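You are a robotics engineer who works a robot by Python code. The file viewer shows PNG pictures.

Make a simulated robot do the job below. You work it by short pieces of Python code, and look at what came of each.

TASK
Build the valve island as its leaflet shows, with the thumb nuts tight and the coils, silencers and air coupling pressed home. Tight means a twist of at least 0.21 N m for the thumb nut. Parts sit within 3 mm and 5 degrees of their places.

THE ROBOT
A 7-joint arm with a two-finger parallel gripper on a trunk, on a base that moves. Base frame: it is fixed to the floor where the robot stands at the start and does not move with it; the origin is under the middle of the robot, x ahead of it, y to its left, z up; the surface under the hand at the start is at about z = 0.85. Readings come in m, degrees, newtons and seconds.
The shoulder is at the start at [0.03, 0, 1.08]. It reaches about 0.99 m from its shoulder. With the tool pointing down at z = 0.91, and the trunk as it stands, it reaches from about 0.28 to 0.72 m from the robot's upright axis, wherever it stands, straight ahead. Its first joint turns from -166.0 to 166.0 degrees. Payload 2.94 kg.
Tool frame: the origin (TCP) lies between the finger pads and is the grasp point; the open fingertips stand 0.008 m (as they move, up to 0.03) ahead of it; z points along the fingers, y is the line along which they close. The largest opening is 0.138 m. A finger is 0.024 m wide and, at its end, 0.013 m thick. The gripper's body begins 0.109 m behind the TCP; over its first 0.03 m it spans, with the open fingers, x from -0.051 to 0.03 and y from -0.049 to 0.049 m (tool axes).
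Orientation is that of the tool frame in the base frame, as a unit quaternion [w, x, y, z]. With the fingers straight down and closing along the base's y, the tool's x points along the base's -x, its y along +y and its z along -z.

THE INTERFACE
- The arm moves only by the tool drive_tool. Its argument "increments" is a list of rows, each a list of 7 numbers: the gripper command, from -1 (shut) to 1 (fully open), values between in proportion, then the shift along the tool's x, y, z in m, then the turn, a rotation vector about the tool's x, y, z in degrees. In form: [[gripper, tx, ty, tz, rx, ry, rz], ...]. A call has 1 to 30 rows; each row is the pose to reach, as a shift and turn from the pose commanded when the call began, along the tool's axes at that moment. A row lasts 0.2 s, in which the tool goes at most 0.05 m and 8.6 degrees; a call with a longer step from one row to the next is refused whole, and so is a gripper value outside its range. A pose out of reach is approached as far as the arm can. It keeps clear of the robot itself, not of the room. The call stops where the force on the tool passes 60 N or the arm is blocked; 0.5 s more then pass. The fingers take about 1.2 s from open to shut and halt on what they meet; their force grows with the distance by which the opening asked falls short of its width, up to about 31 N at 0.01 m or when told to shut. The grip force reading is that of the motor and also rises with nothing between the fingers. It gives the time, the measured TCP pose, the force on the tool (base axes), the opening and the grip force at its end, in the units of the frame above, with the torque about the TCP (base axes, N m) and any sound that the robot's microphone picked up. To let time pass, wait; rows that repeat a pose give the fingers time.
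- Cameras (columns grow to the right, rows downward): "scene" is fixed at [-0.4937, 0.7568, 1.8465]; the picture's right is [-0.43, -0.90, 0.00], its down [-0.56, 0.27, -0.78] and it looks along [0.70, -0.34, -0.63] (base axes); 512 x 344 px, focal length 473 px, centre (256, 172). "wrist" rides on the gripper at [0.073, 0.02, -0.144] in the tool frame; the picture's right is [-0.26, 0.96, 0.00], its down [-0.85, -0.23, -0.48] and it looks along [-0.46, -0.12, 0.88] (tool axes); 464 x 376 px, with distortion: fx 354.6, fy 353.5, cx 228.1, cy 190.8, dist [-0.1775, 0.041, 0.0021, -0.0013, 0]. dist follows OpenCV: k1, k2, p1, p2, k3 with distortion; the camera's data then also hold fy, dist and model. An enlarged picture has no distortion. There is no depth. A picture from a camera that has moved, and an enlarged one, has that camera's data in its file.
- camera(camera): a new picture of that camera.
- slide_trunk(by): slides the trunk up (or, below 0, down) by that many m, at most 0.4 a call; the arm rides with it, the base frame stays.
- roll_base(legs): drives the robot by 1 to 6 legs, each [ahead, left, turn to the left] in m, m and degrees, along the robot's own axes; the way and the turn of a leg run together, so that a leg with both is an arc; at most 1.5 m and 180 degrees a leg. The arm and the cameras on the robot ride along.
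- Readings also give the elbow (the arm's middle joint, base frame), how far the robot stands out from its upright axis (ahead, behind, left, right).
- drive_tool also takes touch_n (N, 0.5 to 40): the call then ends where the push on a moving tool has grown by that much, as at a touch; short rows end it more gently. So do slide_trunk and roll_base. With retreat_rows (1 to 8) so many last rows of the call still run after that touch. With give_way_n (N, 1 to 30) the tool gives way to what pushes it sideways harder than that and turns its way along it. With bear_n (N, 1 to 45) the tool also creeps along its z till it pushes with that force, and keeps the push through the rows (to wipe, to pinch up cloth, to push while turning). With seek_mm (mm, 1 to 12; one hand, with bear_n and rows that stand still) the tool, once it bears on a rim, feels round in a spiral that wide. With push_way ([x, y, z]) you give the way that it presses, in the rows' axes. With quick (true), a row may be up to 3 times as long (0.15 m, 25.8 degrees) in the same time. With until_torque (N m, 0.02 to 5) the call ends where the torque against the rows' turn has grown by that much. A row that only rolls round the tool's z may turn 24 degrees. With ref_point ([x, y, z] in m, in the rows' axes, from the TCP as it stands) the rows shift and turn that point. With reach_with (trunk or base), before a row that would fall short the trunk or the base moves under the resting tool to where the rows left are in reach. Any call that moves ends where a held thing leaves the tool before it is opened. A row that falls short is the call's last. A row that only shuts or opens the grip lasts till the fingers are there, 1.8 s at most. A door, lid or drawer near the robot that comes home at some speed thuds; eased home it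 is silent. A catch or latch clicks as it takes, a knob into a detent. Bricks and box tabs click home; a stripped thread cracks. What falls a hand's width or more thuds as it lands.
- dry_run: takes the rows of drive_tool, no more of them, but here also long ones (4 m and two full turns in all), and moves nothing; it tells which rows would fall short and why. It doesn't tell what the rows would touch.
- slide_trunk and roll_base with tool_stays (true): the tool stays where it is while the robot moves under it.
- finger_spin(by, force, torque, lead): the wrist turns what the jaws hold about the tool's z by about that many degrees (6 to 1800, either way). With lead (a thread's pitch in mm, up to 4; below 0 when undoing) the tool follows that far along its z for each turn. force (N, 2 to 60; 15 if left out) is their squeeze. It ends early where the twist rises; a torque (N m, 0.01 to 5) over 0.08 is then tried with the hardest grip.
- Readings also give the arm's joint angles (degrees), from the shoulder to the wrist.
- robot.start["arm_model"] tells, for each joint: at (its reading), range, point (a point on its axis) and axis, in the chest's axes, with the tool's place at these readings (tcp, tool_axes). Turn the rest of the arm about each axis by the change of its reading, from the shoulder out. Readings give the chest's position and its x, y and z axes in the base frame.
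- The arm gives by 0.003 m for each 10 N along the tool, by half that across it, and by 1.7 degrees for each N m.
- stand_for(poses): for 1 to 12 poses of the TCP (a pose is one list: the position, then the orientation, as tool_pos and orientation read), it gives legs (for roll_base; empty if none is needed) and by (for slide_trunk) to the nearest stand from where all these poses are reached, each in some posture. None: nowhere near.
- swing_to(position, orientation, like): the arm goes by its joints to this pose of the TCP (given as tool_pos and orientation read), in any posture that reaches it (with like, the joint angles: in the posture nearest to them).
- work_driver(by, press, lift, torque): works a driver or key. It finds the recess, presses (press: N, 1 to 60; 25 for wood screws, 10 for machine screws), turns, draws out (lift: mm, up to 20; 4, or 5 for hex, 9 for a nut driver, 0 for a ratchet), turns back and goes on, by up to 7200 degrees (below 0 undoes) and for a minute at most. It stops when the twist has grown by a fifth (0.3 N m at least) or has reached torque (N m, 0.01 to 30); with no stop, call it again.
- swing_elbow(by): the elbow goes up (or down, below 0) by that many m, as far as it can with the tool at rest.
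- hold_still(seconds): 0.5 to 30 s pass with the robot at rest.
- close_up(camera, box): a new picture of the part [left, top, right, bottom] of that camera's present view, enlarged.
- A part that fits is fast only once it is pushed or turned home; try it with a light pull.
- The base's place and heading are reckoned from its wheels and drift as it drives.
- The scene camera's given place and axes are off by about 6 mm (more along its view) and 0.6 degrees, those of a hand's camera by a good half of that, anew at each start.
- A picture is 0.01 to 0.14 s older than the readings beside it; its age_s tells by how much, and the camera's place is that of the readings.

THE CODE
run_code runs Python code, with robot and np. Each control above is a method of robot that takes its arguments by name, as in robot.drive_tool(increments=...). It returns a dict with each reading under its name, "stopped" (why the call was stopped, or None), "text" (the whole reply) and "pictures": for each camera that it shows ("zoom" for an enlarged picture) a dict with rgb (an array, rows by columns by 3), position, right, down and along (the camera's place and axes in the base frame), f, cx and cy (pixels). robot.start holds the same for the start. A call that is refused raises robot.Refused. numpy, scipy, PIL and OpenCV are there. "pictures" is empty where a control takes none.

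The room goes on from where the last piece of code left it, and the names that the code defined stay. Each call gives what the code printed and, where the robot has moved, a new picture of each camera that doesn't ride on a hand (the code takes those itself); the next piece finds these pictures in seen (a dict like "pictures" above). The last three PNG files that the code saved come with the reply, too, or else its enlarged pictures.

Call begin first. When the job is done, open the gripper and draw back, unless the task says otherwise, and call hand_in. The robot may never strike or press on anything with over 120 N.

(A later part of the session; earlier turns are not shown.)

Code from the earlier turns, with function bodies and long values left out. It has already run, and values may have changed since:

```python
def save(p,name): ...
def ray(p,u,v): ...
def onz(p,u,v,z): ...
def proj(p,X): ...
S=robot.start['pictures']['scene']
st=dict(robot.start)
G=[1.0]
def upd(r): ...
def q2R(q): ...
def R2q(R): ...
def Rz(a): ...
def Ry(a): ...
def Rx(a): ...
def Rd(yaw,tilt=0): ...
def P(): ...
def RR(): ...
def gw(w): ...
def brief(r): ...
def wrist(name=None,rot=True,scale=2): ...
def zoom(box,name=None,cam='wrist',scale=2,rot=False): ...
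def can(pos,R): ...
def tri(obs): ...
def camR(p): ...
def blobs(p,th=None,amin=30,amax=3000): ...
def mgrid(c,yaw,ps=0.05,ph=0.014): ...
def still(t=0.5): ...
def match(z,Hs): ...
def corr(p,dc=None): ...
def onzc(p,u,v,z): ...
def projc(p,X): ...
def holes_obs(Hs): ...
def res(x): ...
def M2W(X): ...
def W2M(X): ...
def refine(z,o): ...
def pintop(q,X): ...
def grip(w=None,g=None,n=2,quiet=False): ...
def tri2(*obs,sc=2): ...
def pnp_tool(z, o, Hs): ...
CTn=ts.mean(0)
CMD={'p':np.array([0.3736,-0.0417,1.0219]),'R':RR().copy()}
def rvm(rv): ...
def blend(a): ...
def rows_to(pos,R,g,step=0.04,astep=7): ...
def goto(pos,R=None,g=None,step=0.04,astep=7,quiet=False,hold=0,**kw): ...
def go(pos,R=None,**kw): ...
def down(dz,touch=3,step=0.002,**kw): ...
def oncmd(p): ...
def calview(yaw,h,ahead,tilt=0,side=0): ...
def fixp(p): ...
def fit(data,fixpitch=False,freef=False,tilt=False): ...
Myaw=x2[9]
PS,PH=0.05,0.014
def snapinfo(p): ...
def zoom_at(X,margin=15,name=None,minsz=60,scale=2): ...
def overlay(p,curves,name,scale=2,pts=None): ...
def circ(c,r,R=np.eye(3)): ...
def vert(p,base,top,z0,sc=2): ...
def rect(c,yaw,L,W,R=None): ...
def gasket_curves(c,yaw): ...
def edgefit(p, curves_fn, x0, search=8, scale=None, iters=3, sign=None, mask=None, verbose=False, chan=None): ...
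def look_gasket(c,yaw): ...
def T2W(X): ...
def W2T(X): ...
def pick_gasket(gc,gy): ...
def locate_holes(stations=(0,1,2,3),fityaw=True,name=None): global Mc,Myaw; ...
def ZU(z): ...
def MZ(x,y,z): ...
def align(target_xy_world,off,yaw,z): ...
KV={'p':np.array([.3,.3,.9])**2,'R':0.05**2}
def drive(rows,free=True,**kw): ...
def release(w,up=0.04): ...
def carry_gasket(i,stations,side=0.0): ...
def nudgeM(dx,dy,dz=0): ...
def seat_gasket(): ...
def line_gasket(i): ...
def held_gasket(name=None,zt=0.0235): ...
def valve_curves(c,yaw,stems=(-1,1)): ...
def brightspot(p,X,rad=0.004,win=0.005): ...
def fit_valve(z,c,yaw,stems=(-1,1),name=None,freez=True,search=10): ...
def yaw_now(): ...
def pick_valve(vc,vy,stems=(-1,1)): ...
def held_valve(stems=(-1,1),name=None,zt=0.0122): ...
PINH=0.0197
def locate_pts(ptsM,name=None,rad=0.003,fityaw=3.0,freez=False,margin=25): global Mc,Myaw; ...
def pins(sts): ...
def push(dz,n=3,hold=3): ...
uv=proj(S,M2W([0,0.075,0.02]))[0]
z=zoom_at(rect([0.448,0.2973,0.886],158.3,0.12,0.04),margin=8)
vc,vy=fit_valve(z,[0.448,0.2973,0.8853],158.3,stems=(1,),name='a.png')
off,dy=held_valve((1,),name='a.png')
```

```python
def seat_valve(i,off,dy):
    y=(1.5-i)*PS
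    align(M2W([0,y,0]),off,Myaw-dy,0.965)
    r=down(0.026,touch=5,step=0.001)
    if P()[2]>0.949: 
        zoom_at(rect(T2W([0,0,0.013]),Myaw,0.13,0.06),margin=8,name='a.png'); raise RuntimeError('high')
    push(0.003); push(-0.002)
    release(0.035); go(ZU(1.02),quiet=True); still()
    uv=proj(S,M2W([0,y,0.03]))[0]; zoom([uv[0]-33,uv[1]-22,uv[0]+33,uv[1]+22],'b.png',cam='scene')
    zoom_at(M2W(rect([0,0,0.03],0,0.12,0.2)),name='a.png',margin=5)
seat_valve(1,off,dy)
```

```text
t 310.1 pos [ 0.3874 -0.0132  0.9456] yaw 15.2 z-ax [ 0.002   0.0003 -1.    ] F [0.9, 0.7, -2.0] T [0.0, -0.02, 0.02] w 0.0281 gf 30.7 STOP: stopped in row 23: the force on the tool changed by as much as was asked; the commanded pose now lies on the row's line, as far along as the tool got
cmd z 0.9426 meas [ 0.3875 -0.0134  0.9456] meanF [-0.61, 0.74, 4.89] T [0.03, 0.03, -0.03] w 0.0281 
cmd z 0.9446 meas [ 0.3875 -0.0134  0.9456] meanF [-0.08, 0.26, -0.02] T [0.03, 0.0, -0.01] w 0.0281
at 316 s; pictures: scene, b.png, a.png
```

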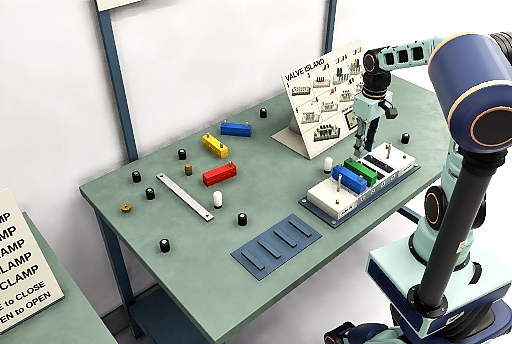

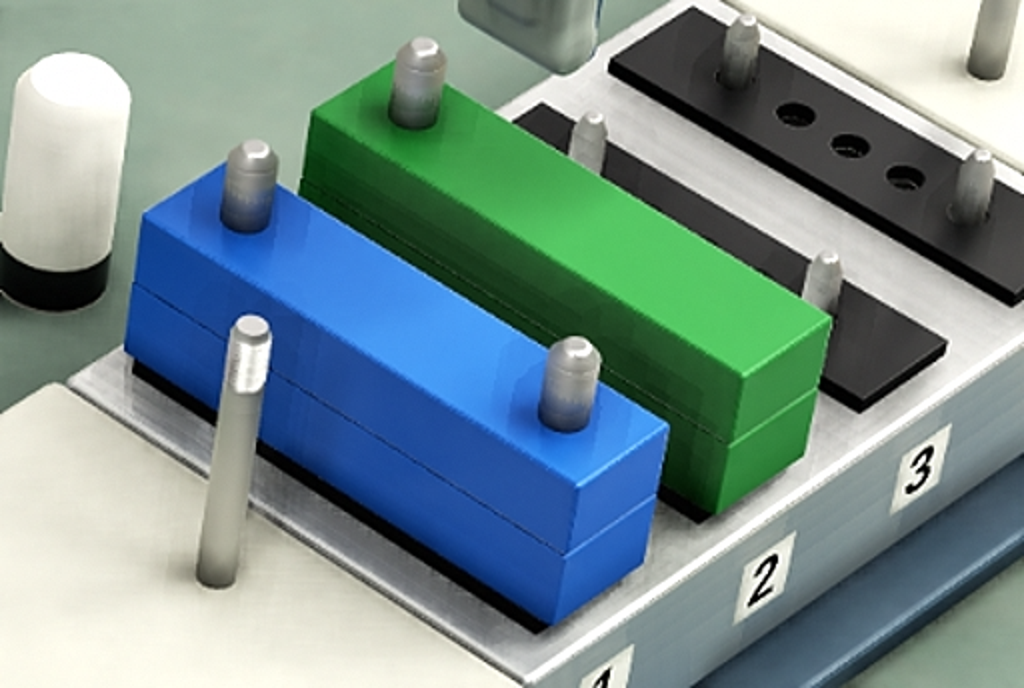

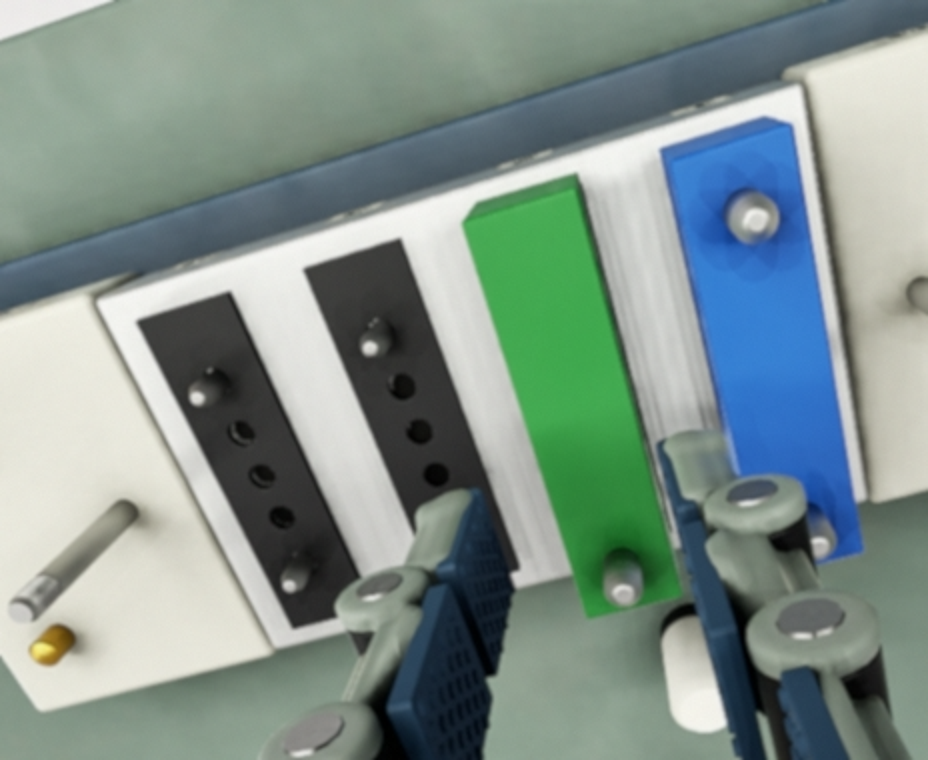

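```python
go(ZU(1.06),g=1,quiet=True); go([0.36,0.25,1.08],Rd(110),quiet=True); go([0.30,0.28,1.08],Rd(195),quiet=True); still(); print(st['joint angles'])
RB1=snapinfo(wrist('a.png'))
go([0.33,0.10,1.08],Rd(165),quiet=True); still(); print(st['joint angles'])
RB2=snapinfo(wrist('b.png'))
SZ=zoom([330,180,512,344],'c.png',cam='scene')
```

```text
[-1.2, 3.0, 46.4, 107.8, -2.3, 69.9, -146.7]
[16.7, -11.1, 30.8, 119.5, 5.9, 70.1, -153.4]
at 326 s; pictures: scene, a.png, b.png, c.png
```

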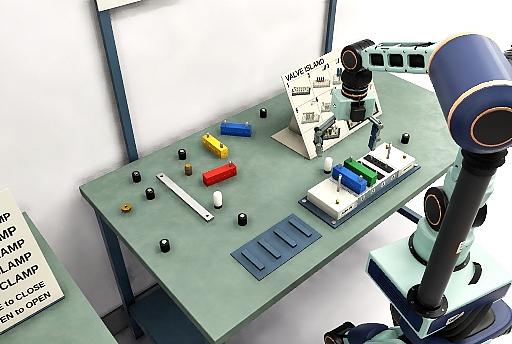

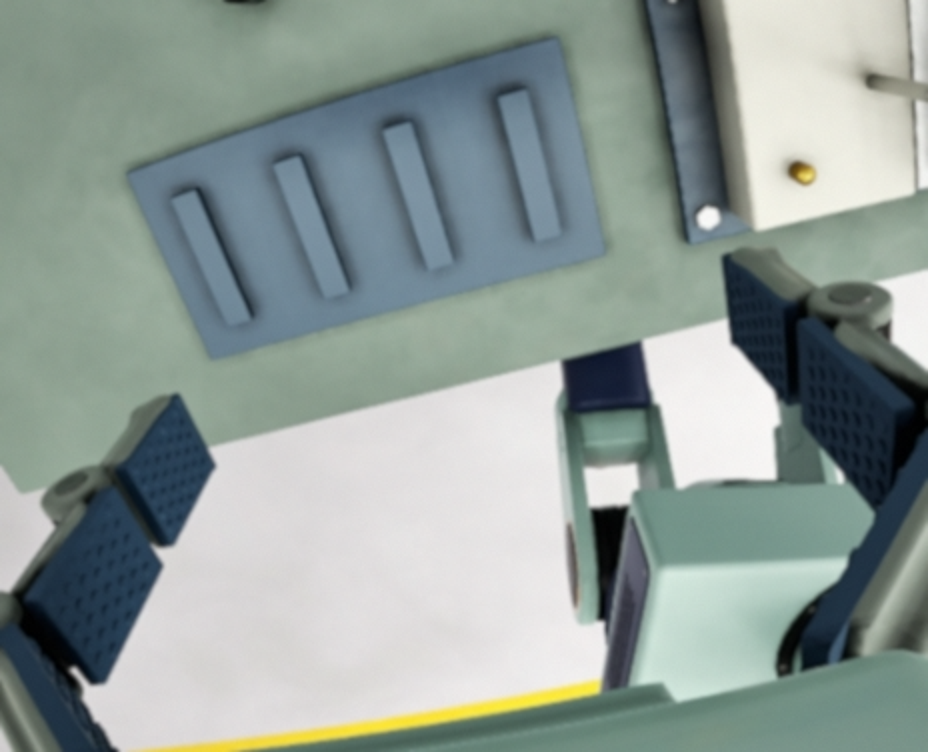

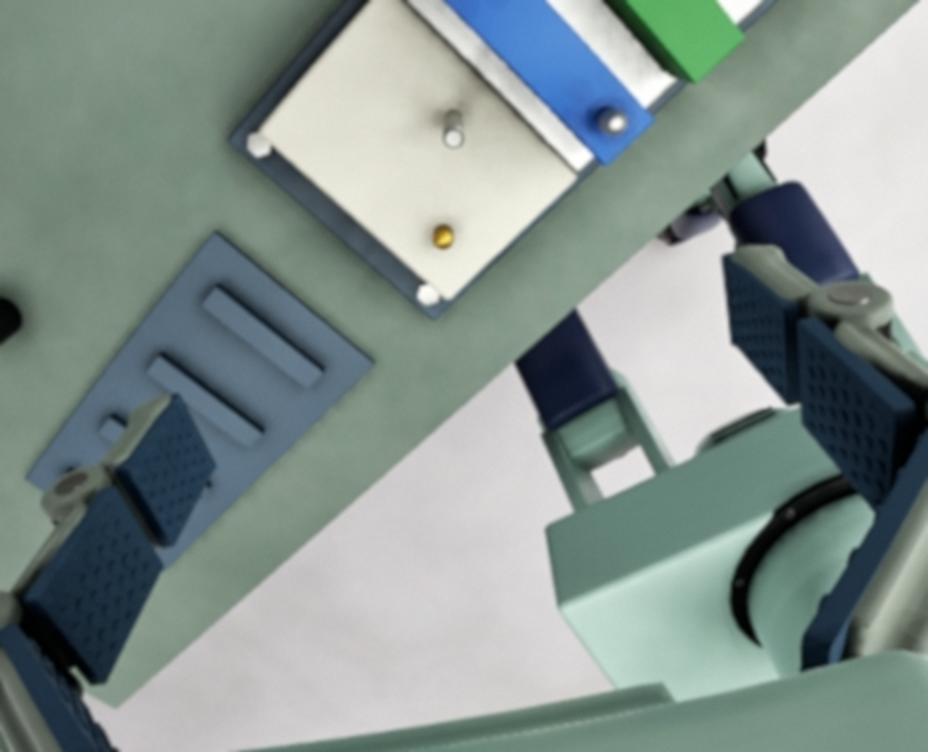

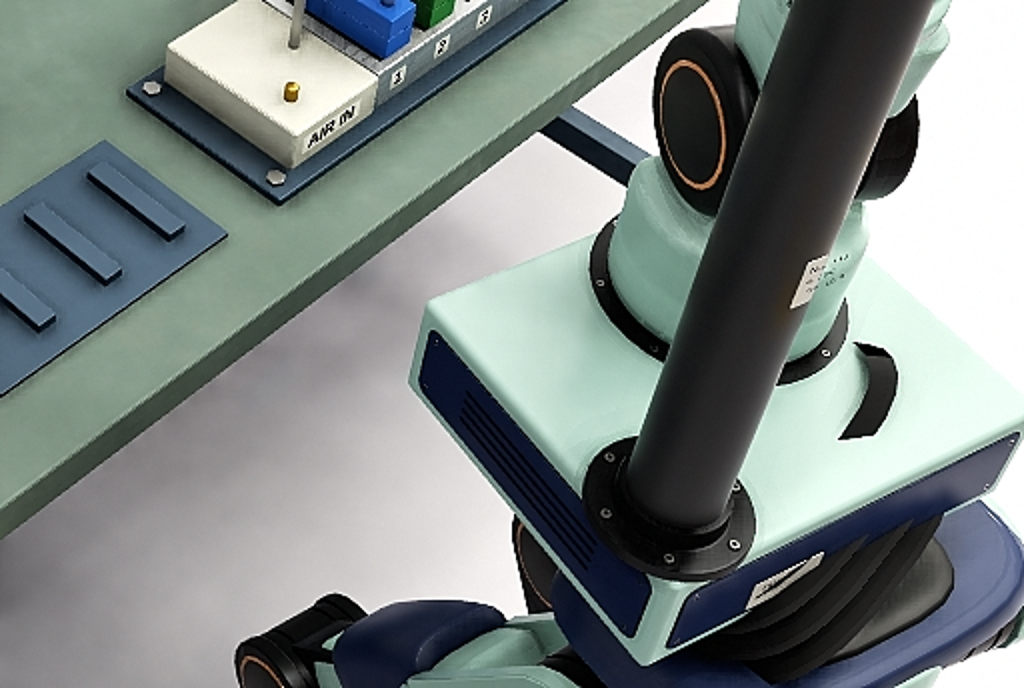

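```python
def T3(*o): return tri([((corr(p) if 'cp' in p else p),u/2,v/2) for p,u,v in o])
print('top FL',T3((RB1,655,562),(RB2,560,606),(SZ,430,301)))
print('bot FL',T3((RB1,636,492),(RB2,546,527),(SZ,409,378)))
print('knee L',T3((RB1,568,408),(RB2,548,430)))
print('table FL',W2M(onzc(RB1,22/2,492/2,.85)),W2M(onzc(RB2,116/2,708/2,.85)))
print('back L',onz(SZ,660/2,592/2,0.92))
print('wheel', onz(SZ,290/2,660/2,0.1))
for zz in (0.1,0.2,0.3): print('rail',W2M(onz(SZ,560/2,118/2,zz)),W2M(onz(SZ,635/2,165/2,zz)))
```

```text
top FL (array([0.1072, 0.1583, 0.9389]), array([0.0103, 0.0012, 0.0107]))
bot FL (array([0.1077, 0.1577, 0.8702]), array([0.0063, 0.0023, 0.0072]))
knee L (array([0.0267, 0.167 , 0.624 ]), array([0.0013, 0.0013]))
table FL [-0.1259  0.6824 -0.0437] [-0.1256  0.6804 -0.0437]
back L [-0.1007  0.1459  0.92  ]
wheel [ 0.3445 -0.0155  0.1   ]
rail [ 0.2454 -0.8147 -0.7937] [ 0.1326 -0.8135 -0.7937]
rail [ 0.1945 -0.7106 -0.6937] [ 0.0882 -0.7095 -0.6937]
rail [ 0.1436 -0.6066 -0.5937] [ 0.0437 -0.6055 -0.5937]
at 326 s; pictures: none, as the robot has not moved
```

```python
def resync():
    still(); CMD['p']=P().copy(); CMD['R']=RR().copy(); KV['p'][:]=0.81; KV['R']=0.17**2
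def robM(): 
    x,y,h=st['robot x, y, heading']; return W2M([x,y,0])[:2],h-Myaw
go([0.36,0.1,1.08],Rd(90),quiet=True); go([0.38,0.1,1.08],Rd(15),quiet=True)
r=upd(robot.slide_trunk(by=0.09)); brief(r); print(st['chest position'])
r=upd(robot.roll_base(legs=[[0,0,15.6],[0,0.156,0]])); brief(r); print(robM())
r=upd(robot.roll_base(legs=[[0.05,0,0]])); brief(r); print(robM())
resync()
```

```text
t 333.0 pos [0.3792 0.1003 1.1698] yaw 14.9 z-ax [-0.0017 -0.0022 -1.    ] F [-0.2, -0.8, -0.1] T [-0.03, -0.01, -0.01] w 0.1378 gf 0.0  
[-0.0, -0.0008, 1.1685]
t 336.0 pos [0.2985 0.3459 1.17  ] yaw 30.5 z-ax [-0.0014 -0.0025 -1.    ] F [-1.1, -0.3, -0.4] T [0.02, 0.01, -0.04] w 0.1378 gf 0.1  
(array([-0.3677,  0.2926]), np.float64(0.12056220389412076))
t 337.2 pos [0.3472 0.3586 1.17  ] yaw 30.5 z-ax [-0.0014 -0.0025 -1.    ] F [0.4, 0.3, 0.6] T [0.03, 0.05, 0.01] w 0.1378 gf 0.1  
(array([-0.3228,  0.297 ]), np.float64(0.12056220389412076))
at 338 s; pictures: scene
```

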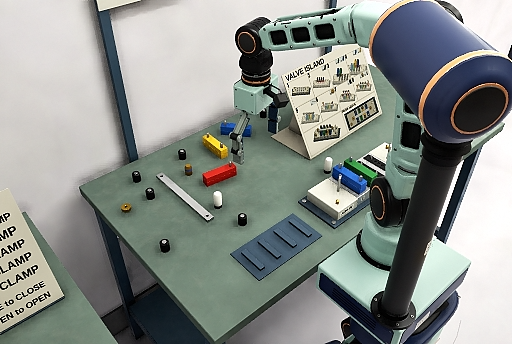

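```python
go(MZ(0.02,0.36,1.1),Rd(110),quiet=True); go(MZ(0.0,0.42,1.02),Rd(170),quiet=True); still(); print(st['joint angles'])
RB1=snapinfo(wrist('a.png'))
go(MZ(0.0,0.30,1.02),Rd(180,10),quiet=True); still(); print(st['joint angles'])
RB2=snapinfo(wrist('b.png'))
```

```text
[15.7, 3.9, 40.4, 134.2, -4.0, 42.9, -126.8]
[29.9, 6.9, 30.1, 131.4, -1.1, 52.1, -163.2]
at 345 s; pictures: scene, a.png, b.png
```

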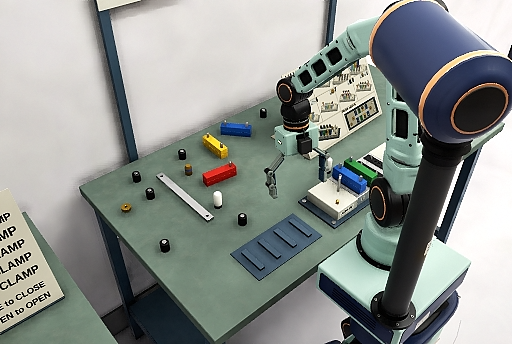

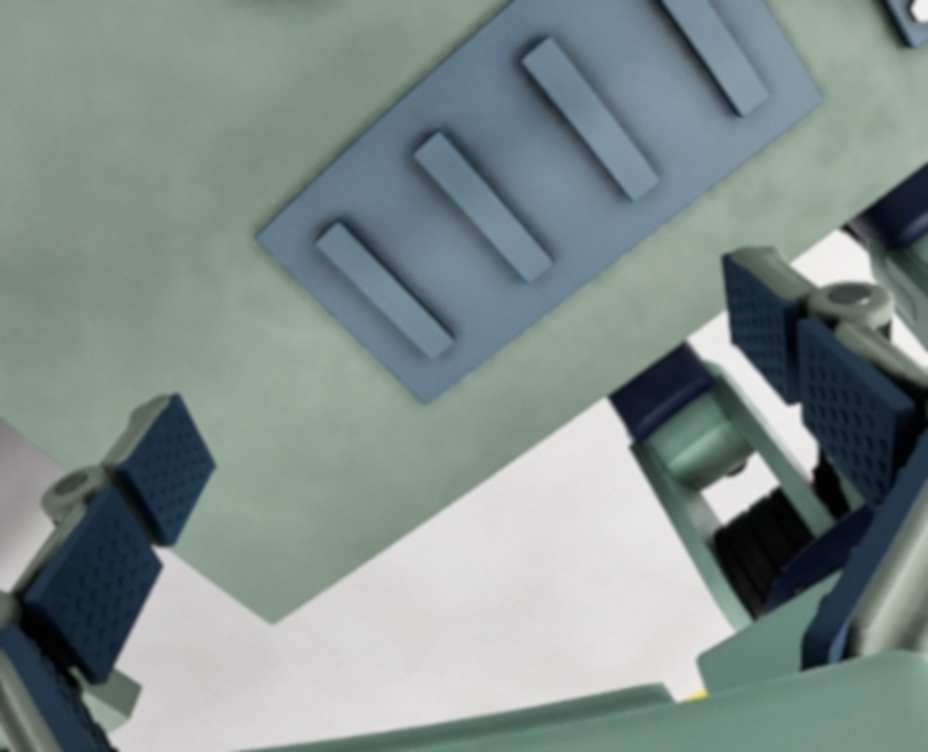

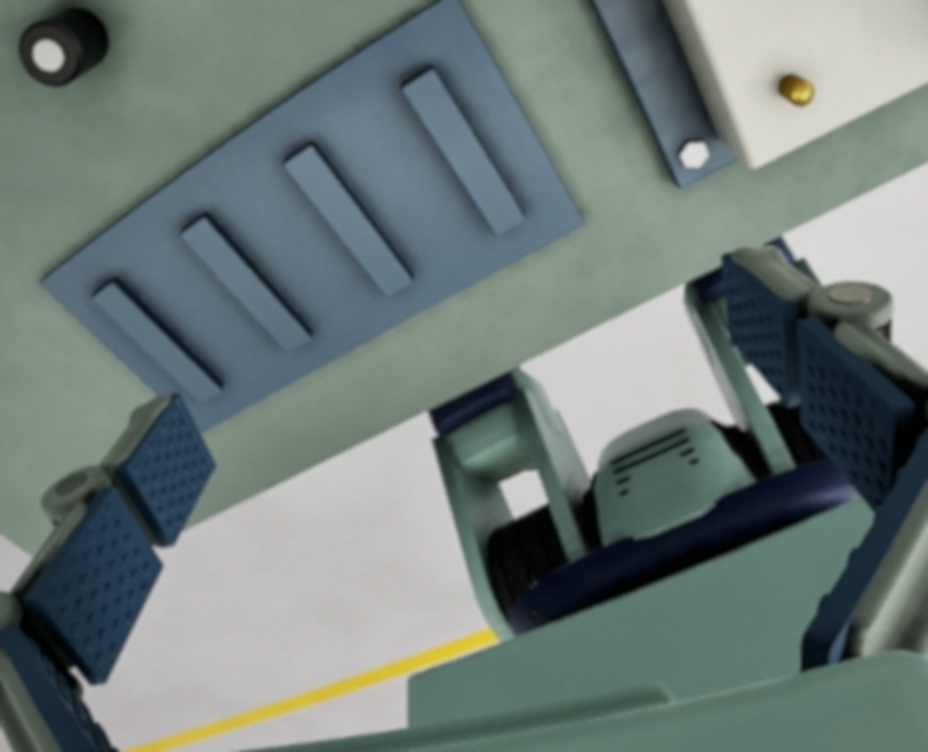

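```python
hip=W2M(onzc(RB2,660/2,525/2,0.85)); pel=W2M(onzc(RB2,660/2,425/2,0.80)); edge=W2M(onzc(RB2,600/2,328/2,0.85))
knee=T3((RB1,632,443),(RB2,434,438))
print('hip',hip,'pelvis',pel,'edge',edge,'knee',W2M(knee[0]),knee[1])
print('table FL',W2M(onzc(RB1,273/2,625/2,.85)))
go(MZ(0.05,0.3,1.06),Rd(100),quiet=True); go(MZ(0.1,0.3,1.06),Rd(15),quiet=True)
if edge[0]-hip[0]>0.085:
    r=upd(robot.roll_base(legs=[[0.05,0,0]])); brief(r); print(robM())
resync()
```

```text
hip [-0.297   0.3042 -0.0437] pelvis [-0.2603  0.2767 -0.0937] edge [-0.1284  0.277  -0.0437] knee [-0.2681  0.46   -0.1996] [0.0005 0.0005]
table FL [-0.1276  0.6827 -0.0437]
t 351.6 pos [0.458  0.29   1.0607] yaw 15.1 z-ax [-0.002  -0.0003 -1.    ] F [-0.4, -0.2, 0.2] T [-0.01, 0.03, -0.02] w 0.1378 gf 0.0  
(array([-0.2735,  0.296 ]), np.float64(0.3205622038941218))
at 352 s; pictures: scene
```

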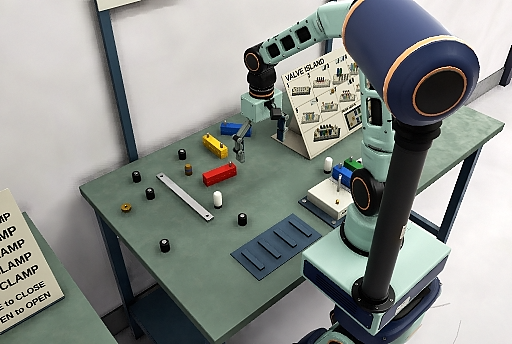

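```python
def reach(pos,R):
    t=robot.dry_run(increments=rows_to(pos,R,G[0],step=0.1,astep=15))['text']; return t[:230]
yc=np.array([0.7693,0.319,0.8853]); yy=14.7
for zz in (0.8975,0.93,0.95): print(zz,reach([yc[0],yc[1],zz],Rd(yy)))
go(MZ(0.38,0.245,0.98),Rd(yy),g=gw(0.08),quiet=True); still(); print(st['joint angles'],st['chest position'])
z=zoom_at(rect(yc,yy,0.13,0.05),margin=8)
vc,vy=fit_valve(z,yc,yy,name='a.png'); wrist('b.png');
```

```text
0.8975 every row is in reach
0.93 every row is in reach
0.95 every row is in reach
[13.8, 50.0, 16.6, 67.9, -14.1, 64.0, 4.3] [0.0552, 0.1744, 1.1679]
by stems [0.7679 0.3166 0.8853] 14.4201301682326 0.07790954117417737
fit [ 0.7685  0.3166 14.5936  0.8853] n 164 / 216 inl 120 med 0.48
at 354 s; pictures: scene, a.png, b.png
```

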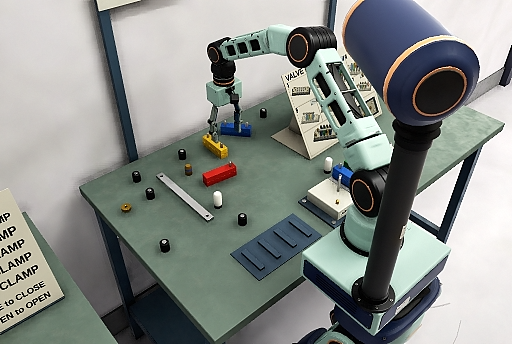

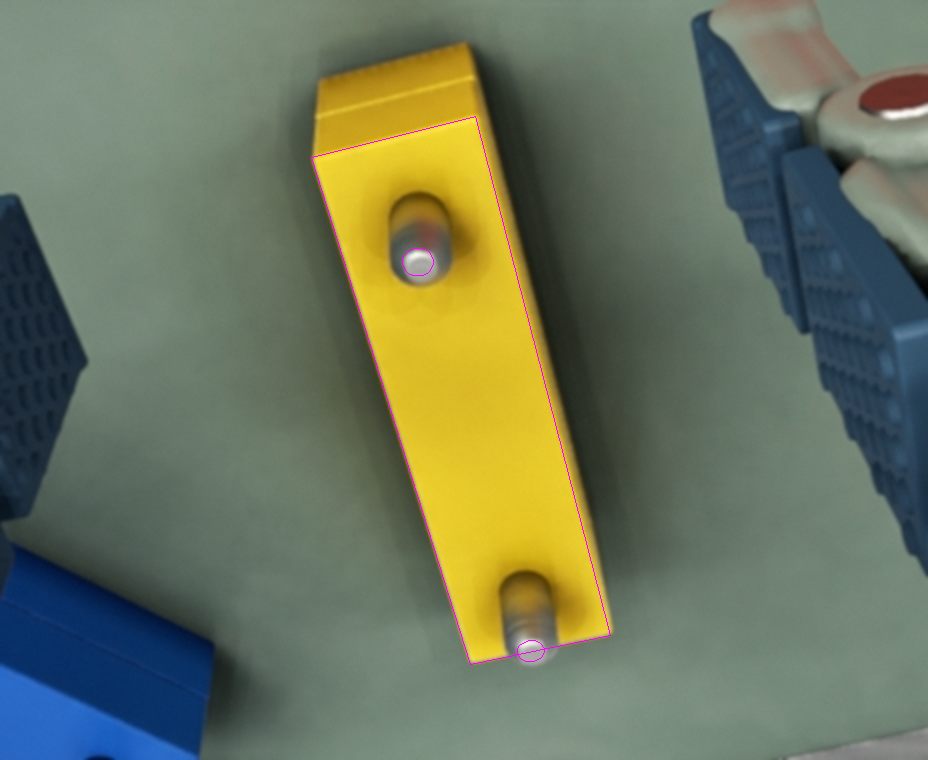

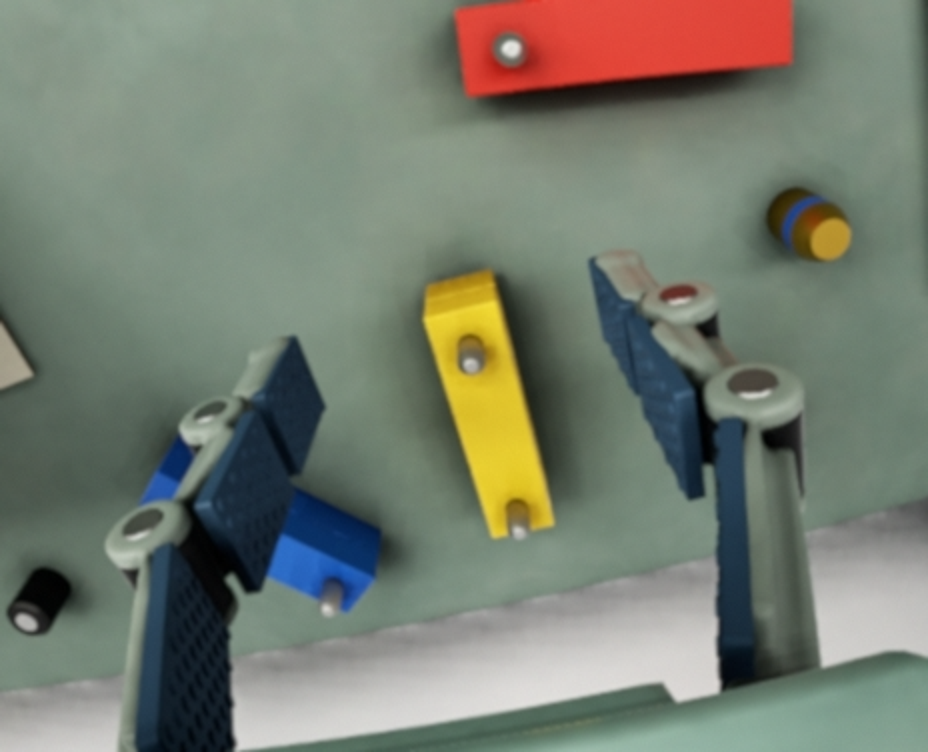

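```python
go([vc[0],vc[1],0.95],Rd(vy),g=gw(0.06),quiet=True,step=0.02); print(st['joint angles'])
vc[2]=0.8853
pick_valve(vc,vy)
go(MZ(0.42,0.24,0.97),quiet=True,step=0.02); go(MZ(0.3,0.2,1.03),quiet=True); go(MZ(0.08,0.12,1.05),Rd(Myaw),quiet=True); go(MZ(0,-0.025,1.04),Rd(Myaw),quiet=True)
print(st['joint angles'],st['elbow']); still()
locate_pts(pins((3,))+[[0,-0.122,0.0634],[0,0.122,0.0634]],name='b.png',rad=0.004); off,dy=held_valve(name='a.png')
```

```text
[8.8, 69.5, 15.4, 33.7, -14.6, 78.1, 0.8]
by stems [0.7688 0.3167 0.8853] 14.481237797607715 0.08046238292977932
fit [ 0.7688  0.3165 14.3807  0.8853] n 180 / 216 inl 148 med 0.47
t 359.1 pos [0.7685 0.3164 0.8973] yaw 14.6 z-ax [-0.0022  0.0017 -1.    ] F [0.1, 0.2, 0.4] T [-0.02, 0.01, 0.0] w 0.0448 gf 0.1  
t 361.1 pos [0.7684 0.3165 0.8975] yaw 14.6 z-ax [-0.002  -0.0003 -1.    ] F [-1.2, 0.0, 0.6] T [-0.07, 0.07, 0.01] w 0.028 gf 30.6  
t 362.6 pos [0.7702 0.3166 0.9398] yaw 14.6 z-ax [-0.0022  0.0017 -1.    ] F [-0.3, 0.3, -2.1] T [0.0, 0.02, -0.05] w 0.028 gf 31.0  
[60.6, 12.6, 8.2, 117.9, -2.2, 49.8, -51.3] [0.1682, 0.1062, 1.5142]
pts 4 shift mm [-0.8047 -0.1289] yaw 16.24 z 0.8937 res [ 3.4  0.1 -2.4  7.1 -0.2 -5.8  8.2  0.1]
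by stems [ 0.3993 -0.0627  1.0277] 15.92890090721095 0.08034686037474091
fit [ 0.4001 -0.0621 15.5797  1.0288] n 191 / 216 inl 136 med 0.54
in hand [ 0.4945 -0.233  11.1595] 0.10026400786621004
at 369 s; pictures: scene, b.png, a.png
```

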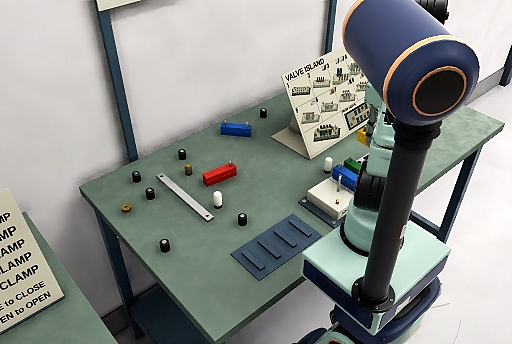

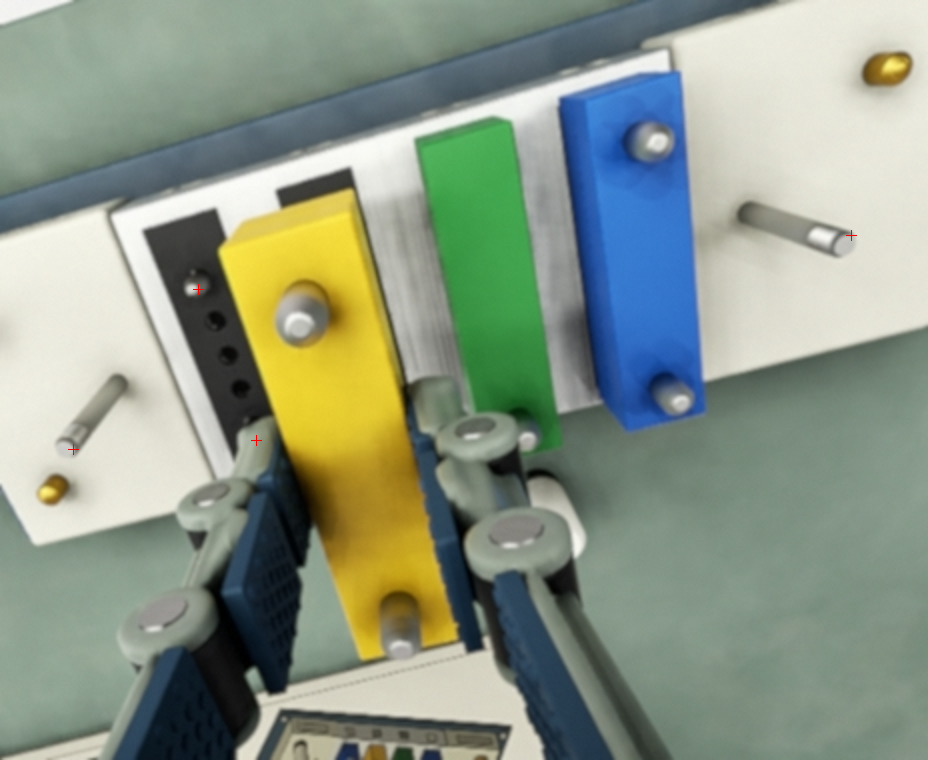

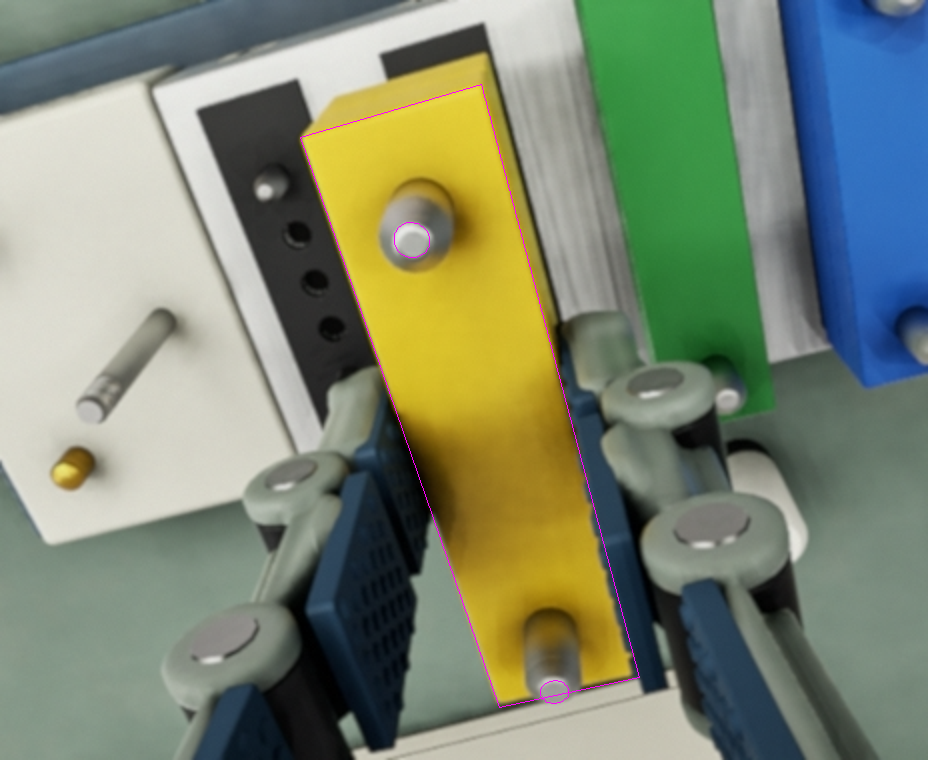

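```python
Myaw=15.6
go(MZ(0,0.03,1.015),Rd(Myaw),quiet=True,step=0.02); still()
z=locate_pts([[-.03,-.025,PINH]]+pins((3,)),name='b.png',fityaw=1)
go(MZ(0,-0.025,1.015),Rd(Myaw),quiet=True,step=0.02); go(ZU(0.968),quiet=True,step=0.01); still()
z=zoom_at(M2W([[-.06,-.14,0],[.06,-.14,0.06],[-.06,.09,.04],[0.06,.09,.05]]),margin=5)
MODEL=lambda: [circ(M2W([0,s_*0.122,0.0634]),0.003) for s_ in(-1,1)]+[circ(M2W([0,s_*0.122,0.0]),0.004) for s_ in(-1,1)]+[circ(M2W(p_),0.0017) for p_ in pins((3,))]
overlay(z,MODEL(),'a.png')
```

```text
pts 3 shift mm [ 1.1545 -1.2087] yaw 15.71 z 0.8937 res [-0.1 -0.2  0.3  0.  -0.2  0.2]
at 374 s; pictures: scene, b.png, a.png
```

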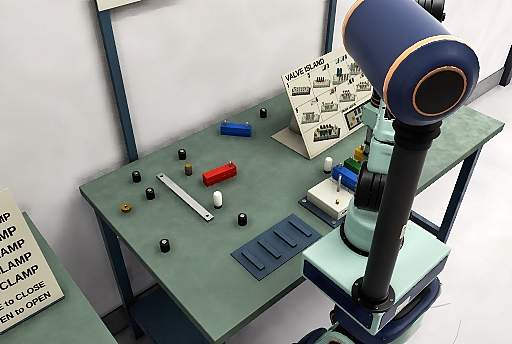

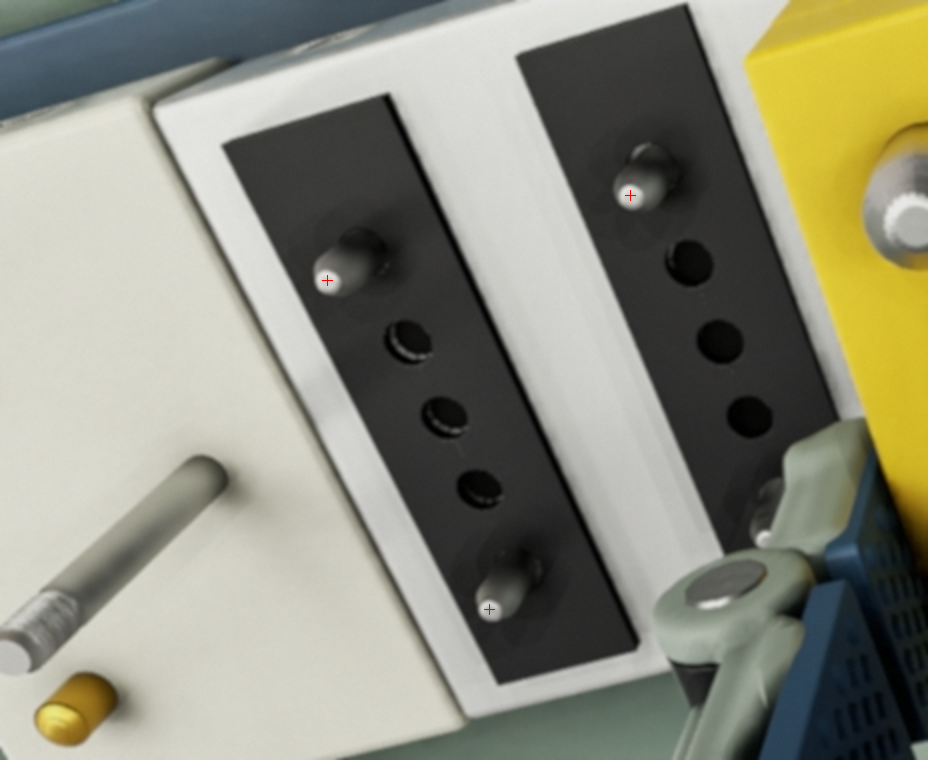

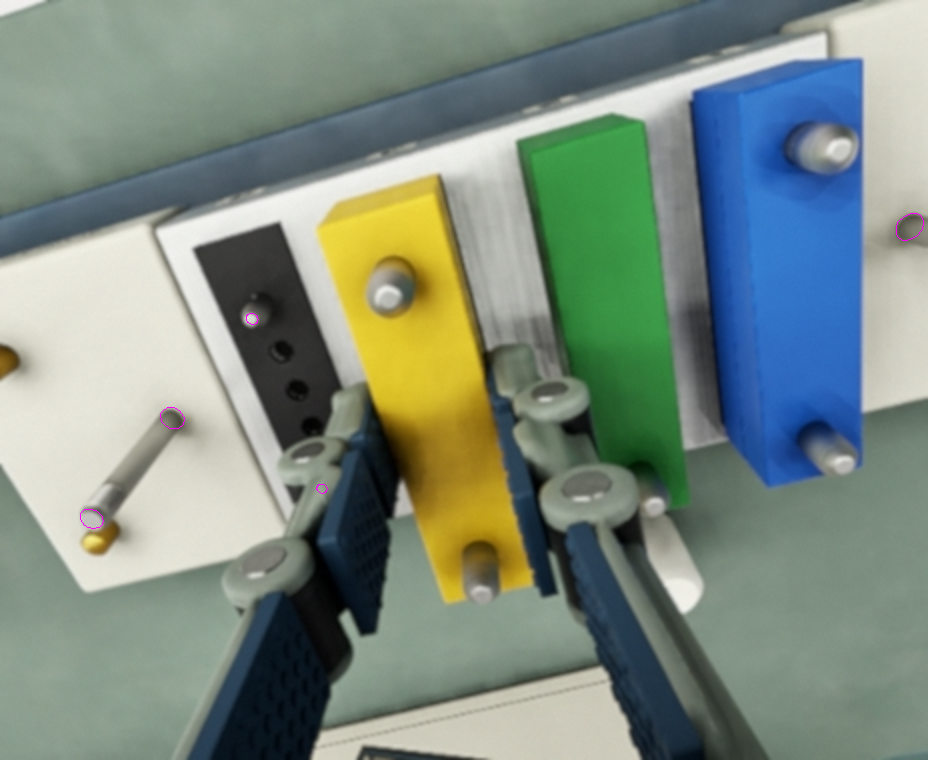

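```python
seat_valve(2,off,dy)
```

```text
t 378.9 pos [ 0.4018 -0.0626  0.9477] yaw 15.6 z-ax [-0.0023  0.0017 -1.    ] F [0.4, -0.6, -3.2] T [-0.03, -0.02, -0.01] w 0.028 gf 30.9 STOP: stopped in row 22: the force on the tool changed by as much as was asked; the commanded pose now lies on the row's line, as far along as the tool got
cmd z 0.9447 meas [ 0.4018 -0.0626  0.9476] meanF [-0.47, 0.56, 4.87] T [0.02, 0.0, 0.0] w 0.028 
cmd z 0.9467 meas [ 0.4018 -0.0626  0.9476] meanF [-0.23, 0.18, 2.72] T [0.01, 0.01, -0.01] w 0.028
at 385 s; pictures: scene, b.png, a.png
```

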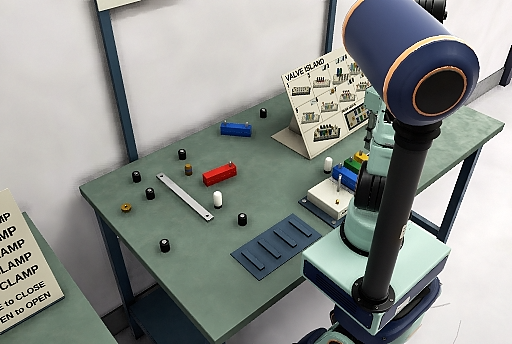

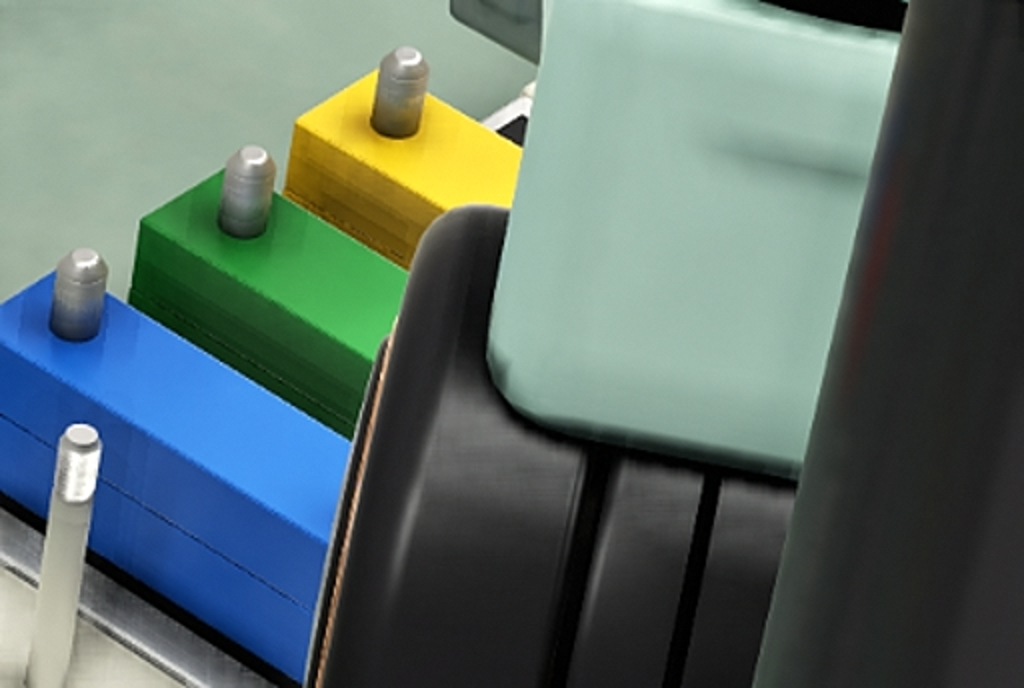

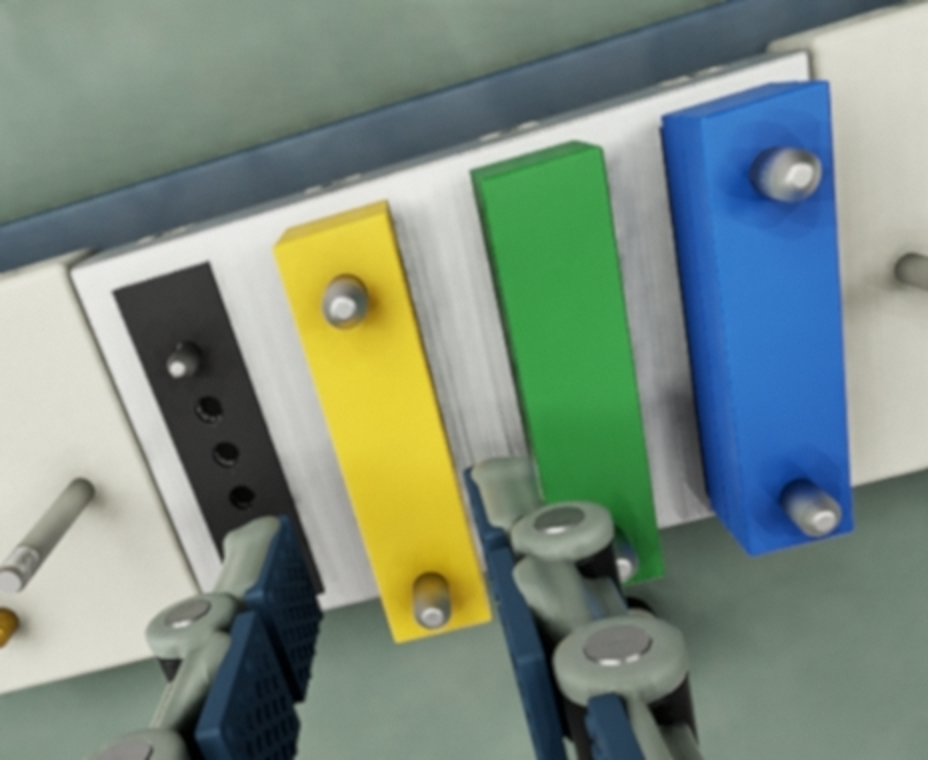

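```python
LEAF=np.array([[0.197,0.03,0.85],[0.215,-0.392,0.85],[0.368,-0.388,1.125],[0.35,0.036,1.125]])
def leaf_pts():
    u,v=np.meshgrid(np.linspace(0,1,43),np.linspace(0,1,31)); u=u.ravel()[:,None]; v=v.ravel()[:,None]
    L=(1-v)*((1-u)*LEAF[0]+u*LEAF[1])+v*((1-u)*LEAF[3]+u*LEAF[2]); W=M2W(L); W[:,2]=L[:,2]; return W
def segd(a,b,X):
    t=np.clip((X-a)@(b-a)/((b-a)@(b-a)),0,1); return np.linalg.norm(X-a-t[:,None]*(b-a),axis=1).min()
def clear(p=None,R=None,el=None):
    p=CMD['p'] if p is None else np.array(p); R=CMD['R'] if R is None else R; el=np.array(st['elbow']) if el is None else el
    w=p-0.272*R[:,2]; X=leaf_pts(); cam=p+R@CTn
    print('leaflet clearance (axis): forearm %.3f hand %.3f cam %.3f'%(segd(el,w,X),segd(w,p+0.03*R[:,2],X),segd(cam,cam-0.04*R[:,2],X)),'elbowM',W2M(el)[:2].round(3),round(el[2],3),'wristM',W2M(w)[:2].round(3),round(w[2],3))
bc=np.array([0.832,0.213,0.8853]); by=57.7
go(ZU(1.05),g=1,quiet=True); go(MZ(0.1,0.15,1.05),Rd(0),quiet=True); go(MZ(0.3,0.22,1.02),Rd(-32,10),quiet=True); clear()
Rt=Rd(by-90,20)
print(reach([bc[0],bc[1],0.89],Rt)); clear([bc[0],bc[1],0.89],Rt)
go(MZ(0.44,0.16,0.98),Rt,quiet=True); still(); clear(); print(st['joint angles'])
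z=zoom_at(rect(bc,by,0.13,0.05),margin=8)
vc,vy=fit_valve(z,bc,by,name='a.png'); wrist('b.png');
```

```text
leaflet clearance (axis): forearm 0.285 hand 0.185 cam 0.287 elbowM [-0.035  0.256] 1.465 wristM [0.268 0.255] 1.288
every row is in reach
leaflet clearance (axis): forearm 0.173 hand 0.171 cam 0.223 elbowM [-0.035  0.256] 1.465 wristM [0.427 0.193] 1.146
leaflet clearance (axis): forearm 0.224 hand 0.170 cam 0.228 elbowM [0.056 0.255] 1.372 wristM [0.378 0.229] 1.236
[8.9, 49.9, 5.0, 68.7, -22.6, 48.6, 55.0]
by stems [0.8288 0.2086 0.8853] 56.197886774070255 0.07981763983439329
fit [ 0.8279  0.2092 56.3289  0.8858] n 197 / 216 inl 167 med 0.47
at 392 s; pictures: scene, a.png, b.png
```

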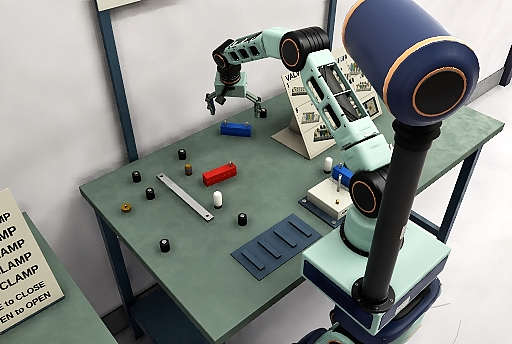

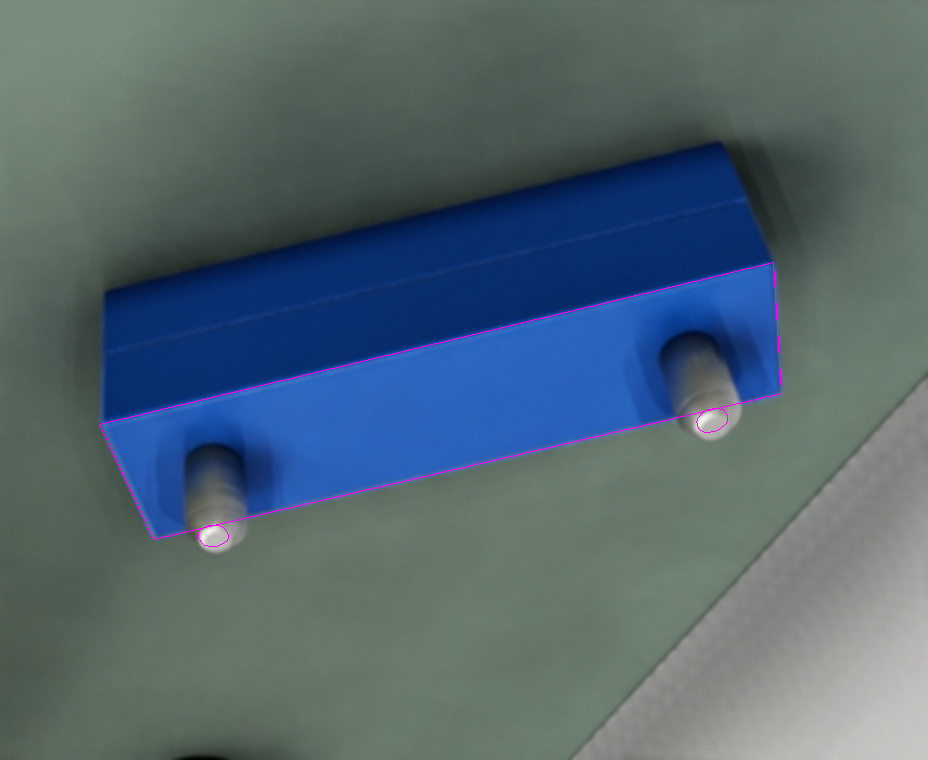

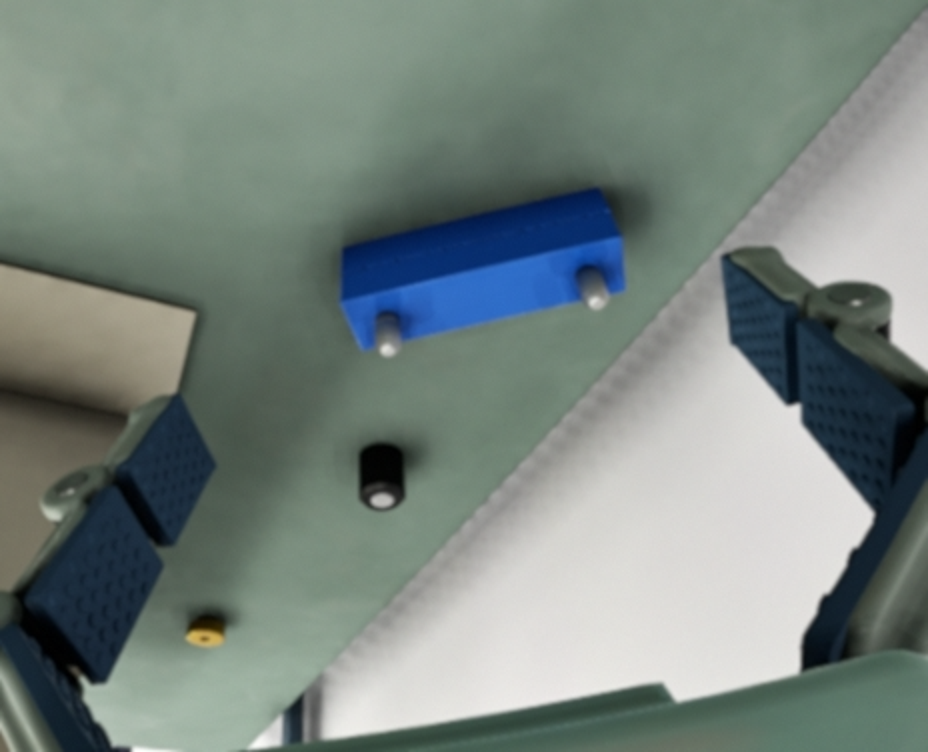

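```python
Rt=Rd(vy-90,20); zt=Rt[:,2]; gp=np.array([vc[0],vc[1],0.872])-0.011*zt
go(gp-0.06*zt,Rt,quiet=True,step=0.02); still()
z=zoom_at(rect(vc,vy,0.13,0.05),margin=8); c2,y2=fit_valve(z,[vc[0],vc[1],0.8853],vy,freez=False,name='a.png')
assert np.linalg.norm(c2[:2]-vc[:2])<0.004
gp=np.array([c2[0],c2[1],0.872])-0.011*zt
r=go(gp,Rt,step=0.005,touch_n=4); clear()
assert not r['stopped']
grip(0.116,quiet=True); grip(0.098,n=3)
go(ZU(gp[2]+0.05),step=0.01); wrist('b.png');
```

```text
by stems [0.8291 0.2084 0.8853] 55.715876660092206 0.08007102917391784
fit [ 0.8286  0.209  55.8914  0.8853] n 189 / 216 inl 144 med 0.49
t 396.2 pos [0.8256 0.2106 0.8815] yaw -33.4 z-ax [ 0.2861 -0.1907 -0.939 ] F [-0.4, -0.2, -0.8] T [0.01, 0.0, 0.04] w 0.1376 gf 0.1  
leaflet clearance (axis): forearm 0.169 hand 0.171 cam 0.225 elbowM [0.1   0.236] 1.276 wristM [0.422 0.195] 1.138
t 398.4 pos [0.8255 0.2108 0.8819] yaw -33.7 z-ax [ 0.2868 -0.1879 -0.9394] F [-0.1, 1.1, 0.9] T [-0.03, 0.04, -0.05] w 0.1101 gf 30.9  
t 400.1 pos [0.8272 0.2113 0.9332] yaw -33.8 z-ax [ 0.2862 -0.1898 -0.9392] F [0.6, 1.3, -1.7] T [0.03, 0.04, -0.01] w 0.1101 gf 30.9
at 400 s; pictures: scene, a.png, b.png
```

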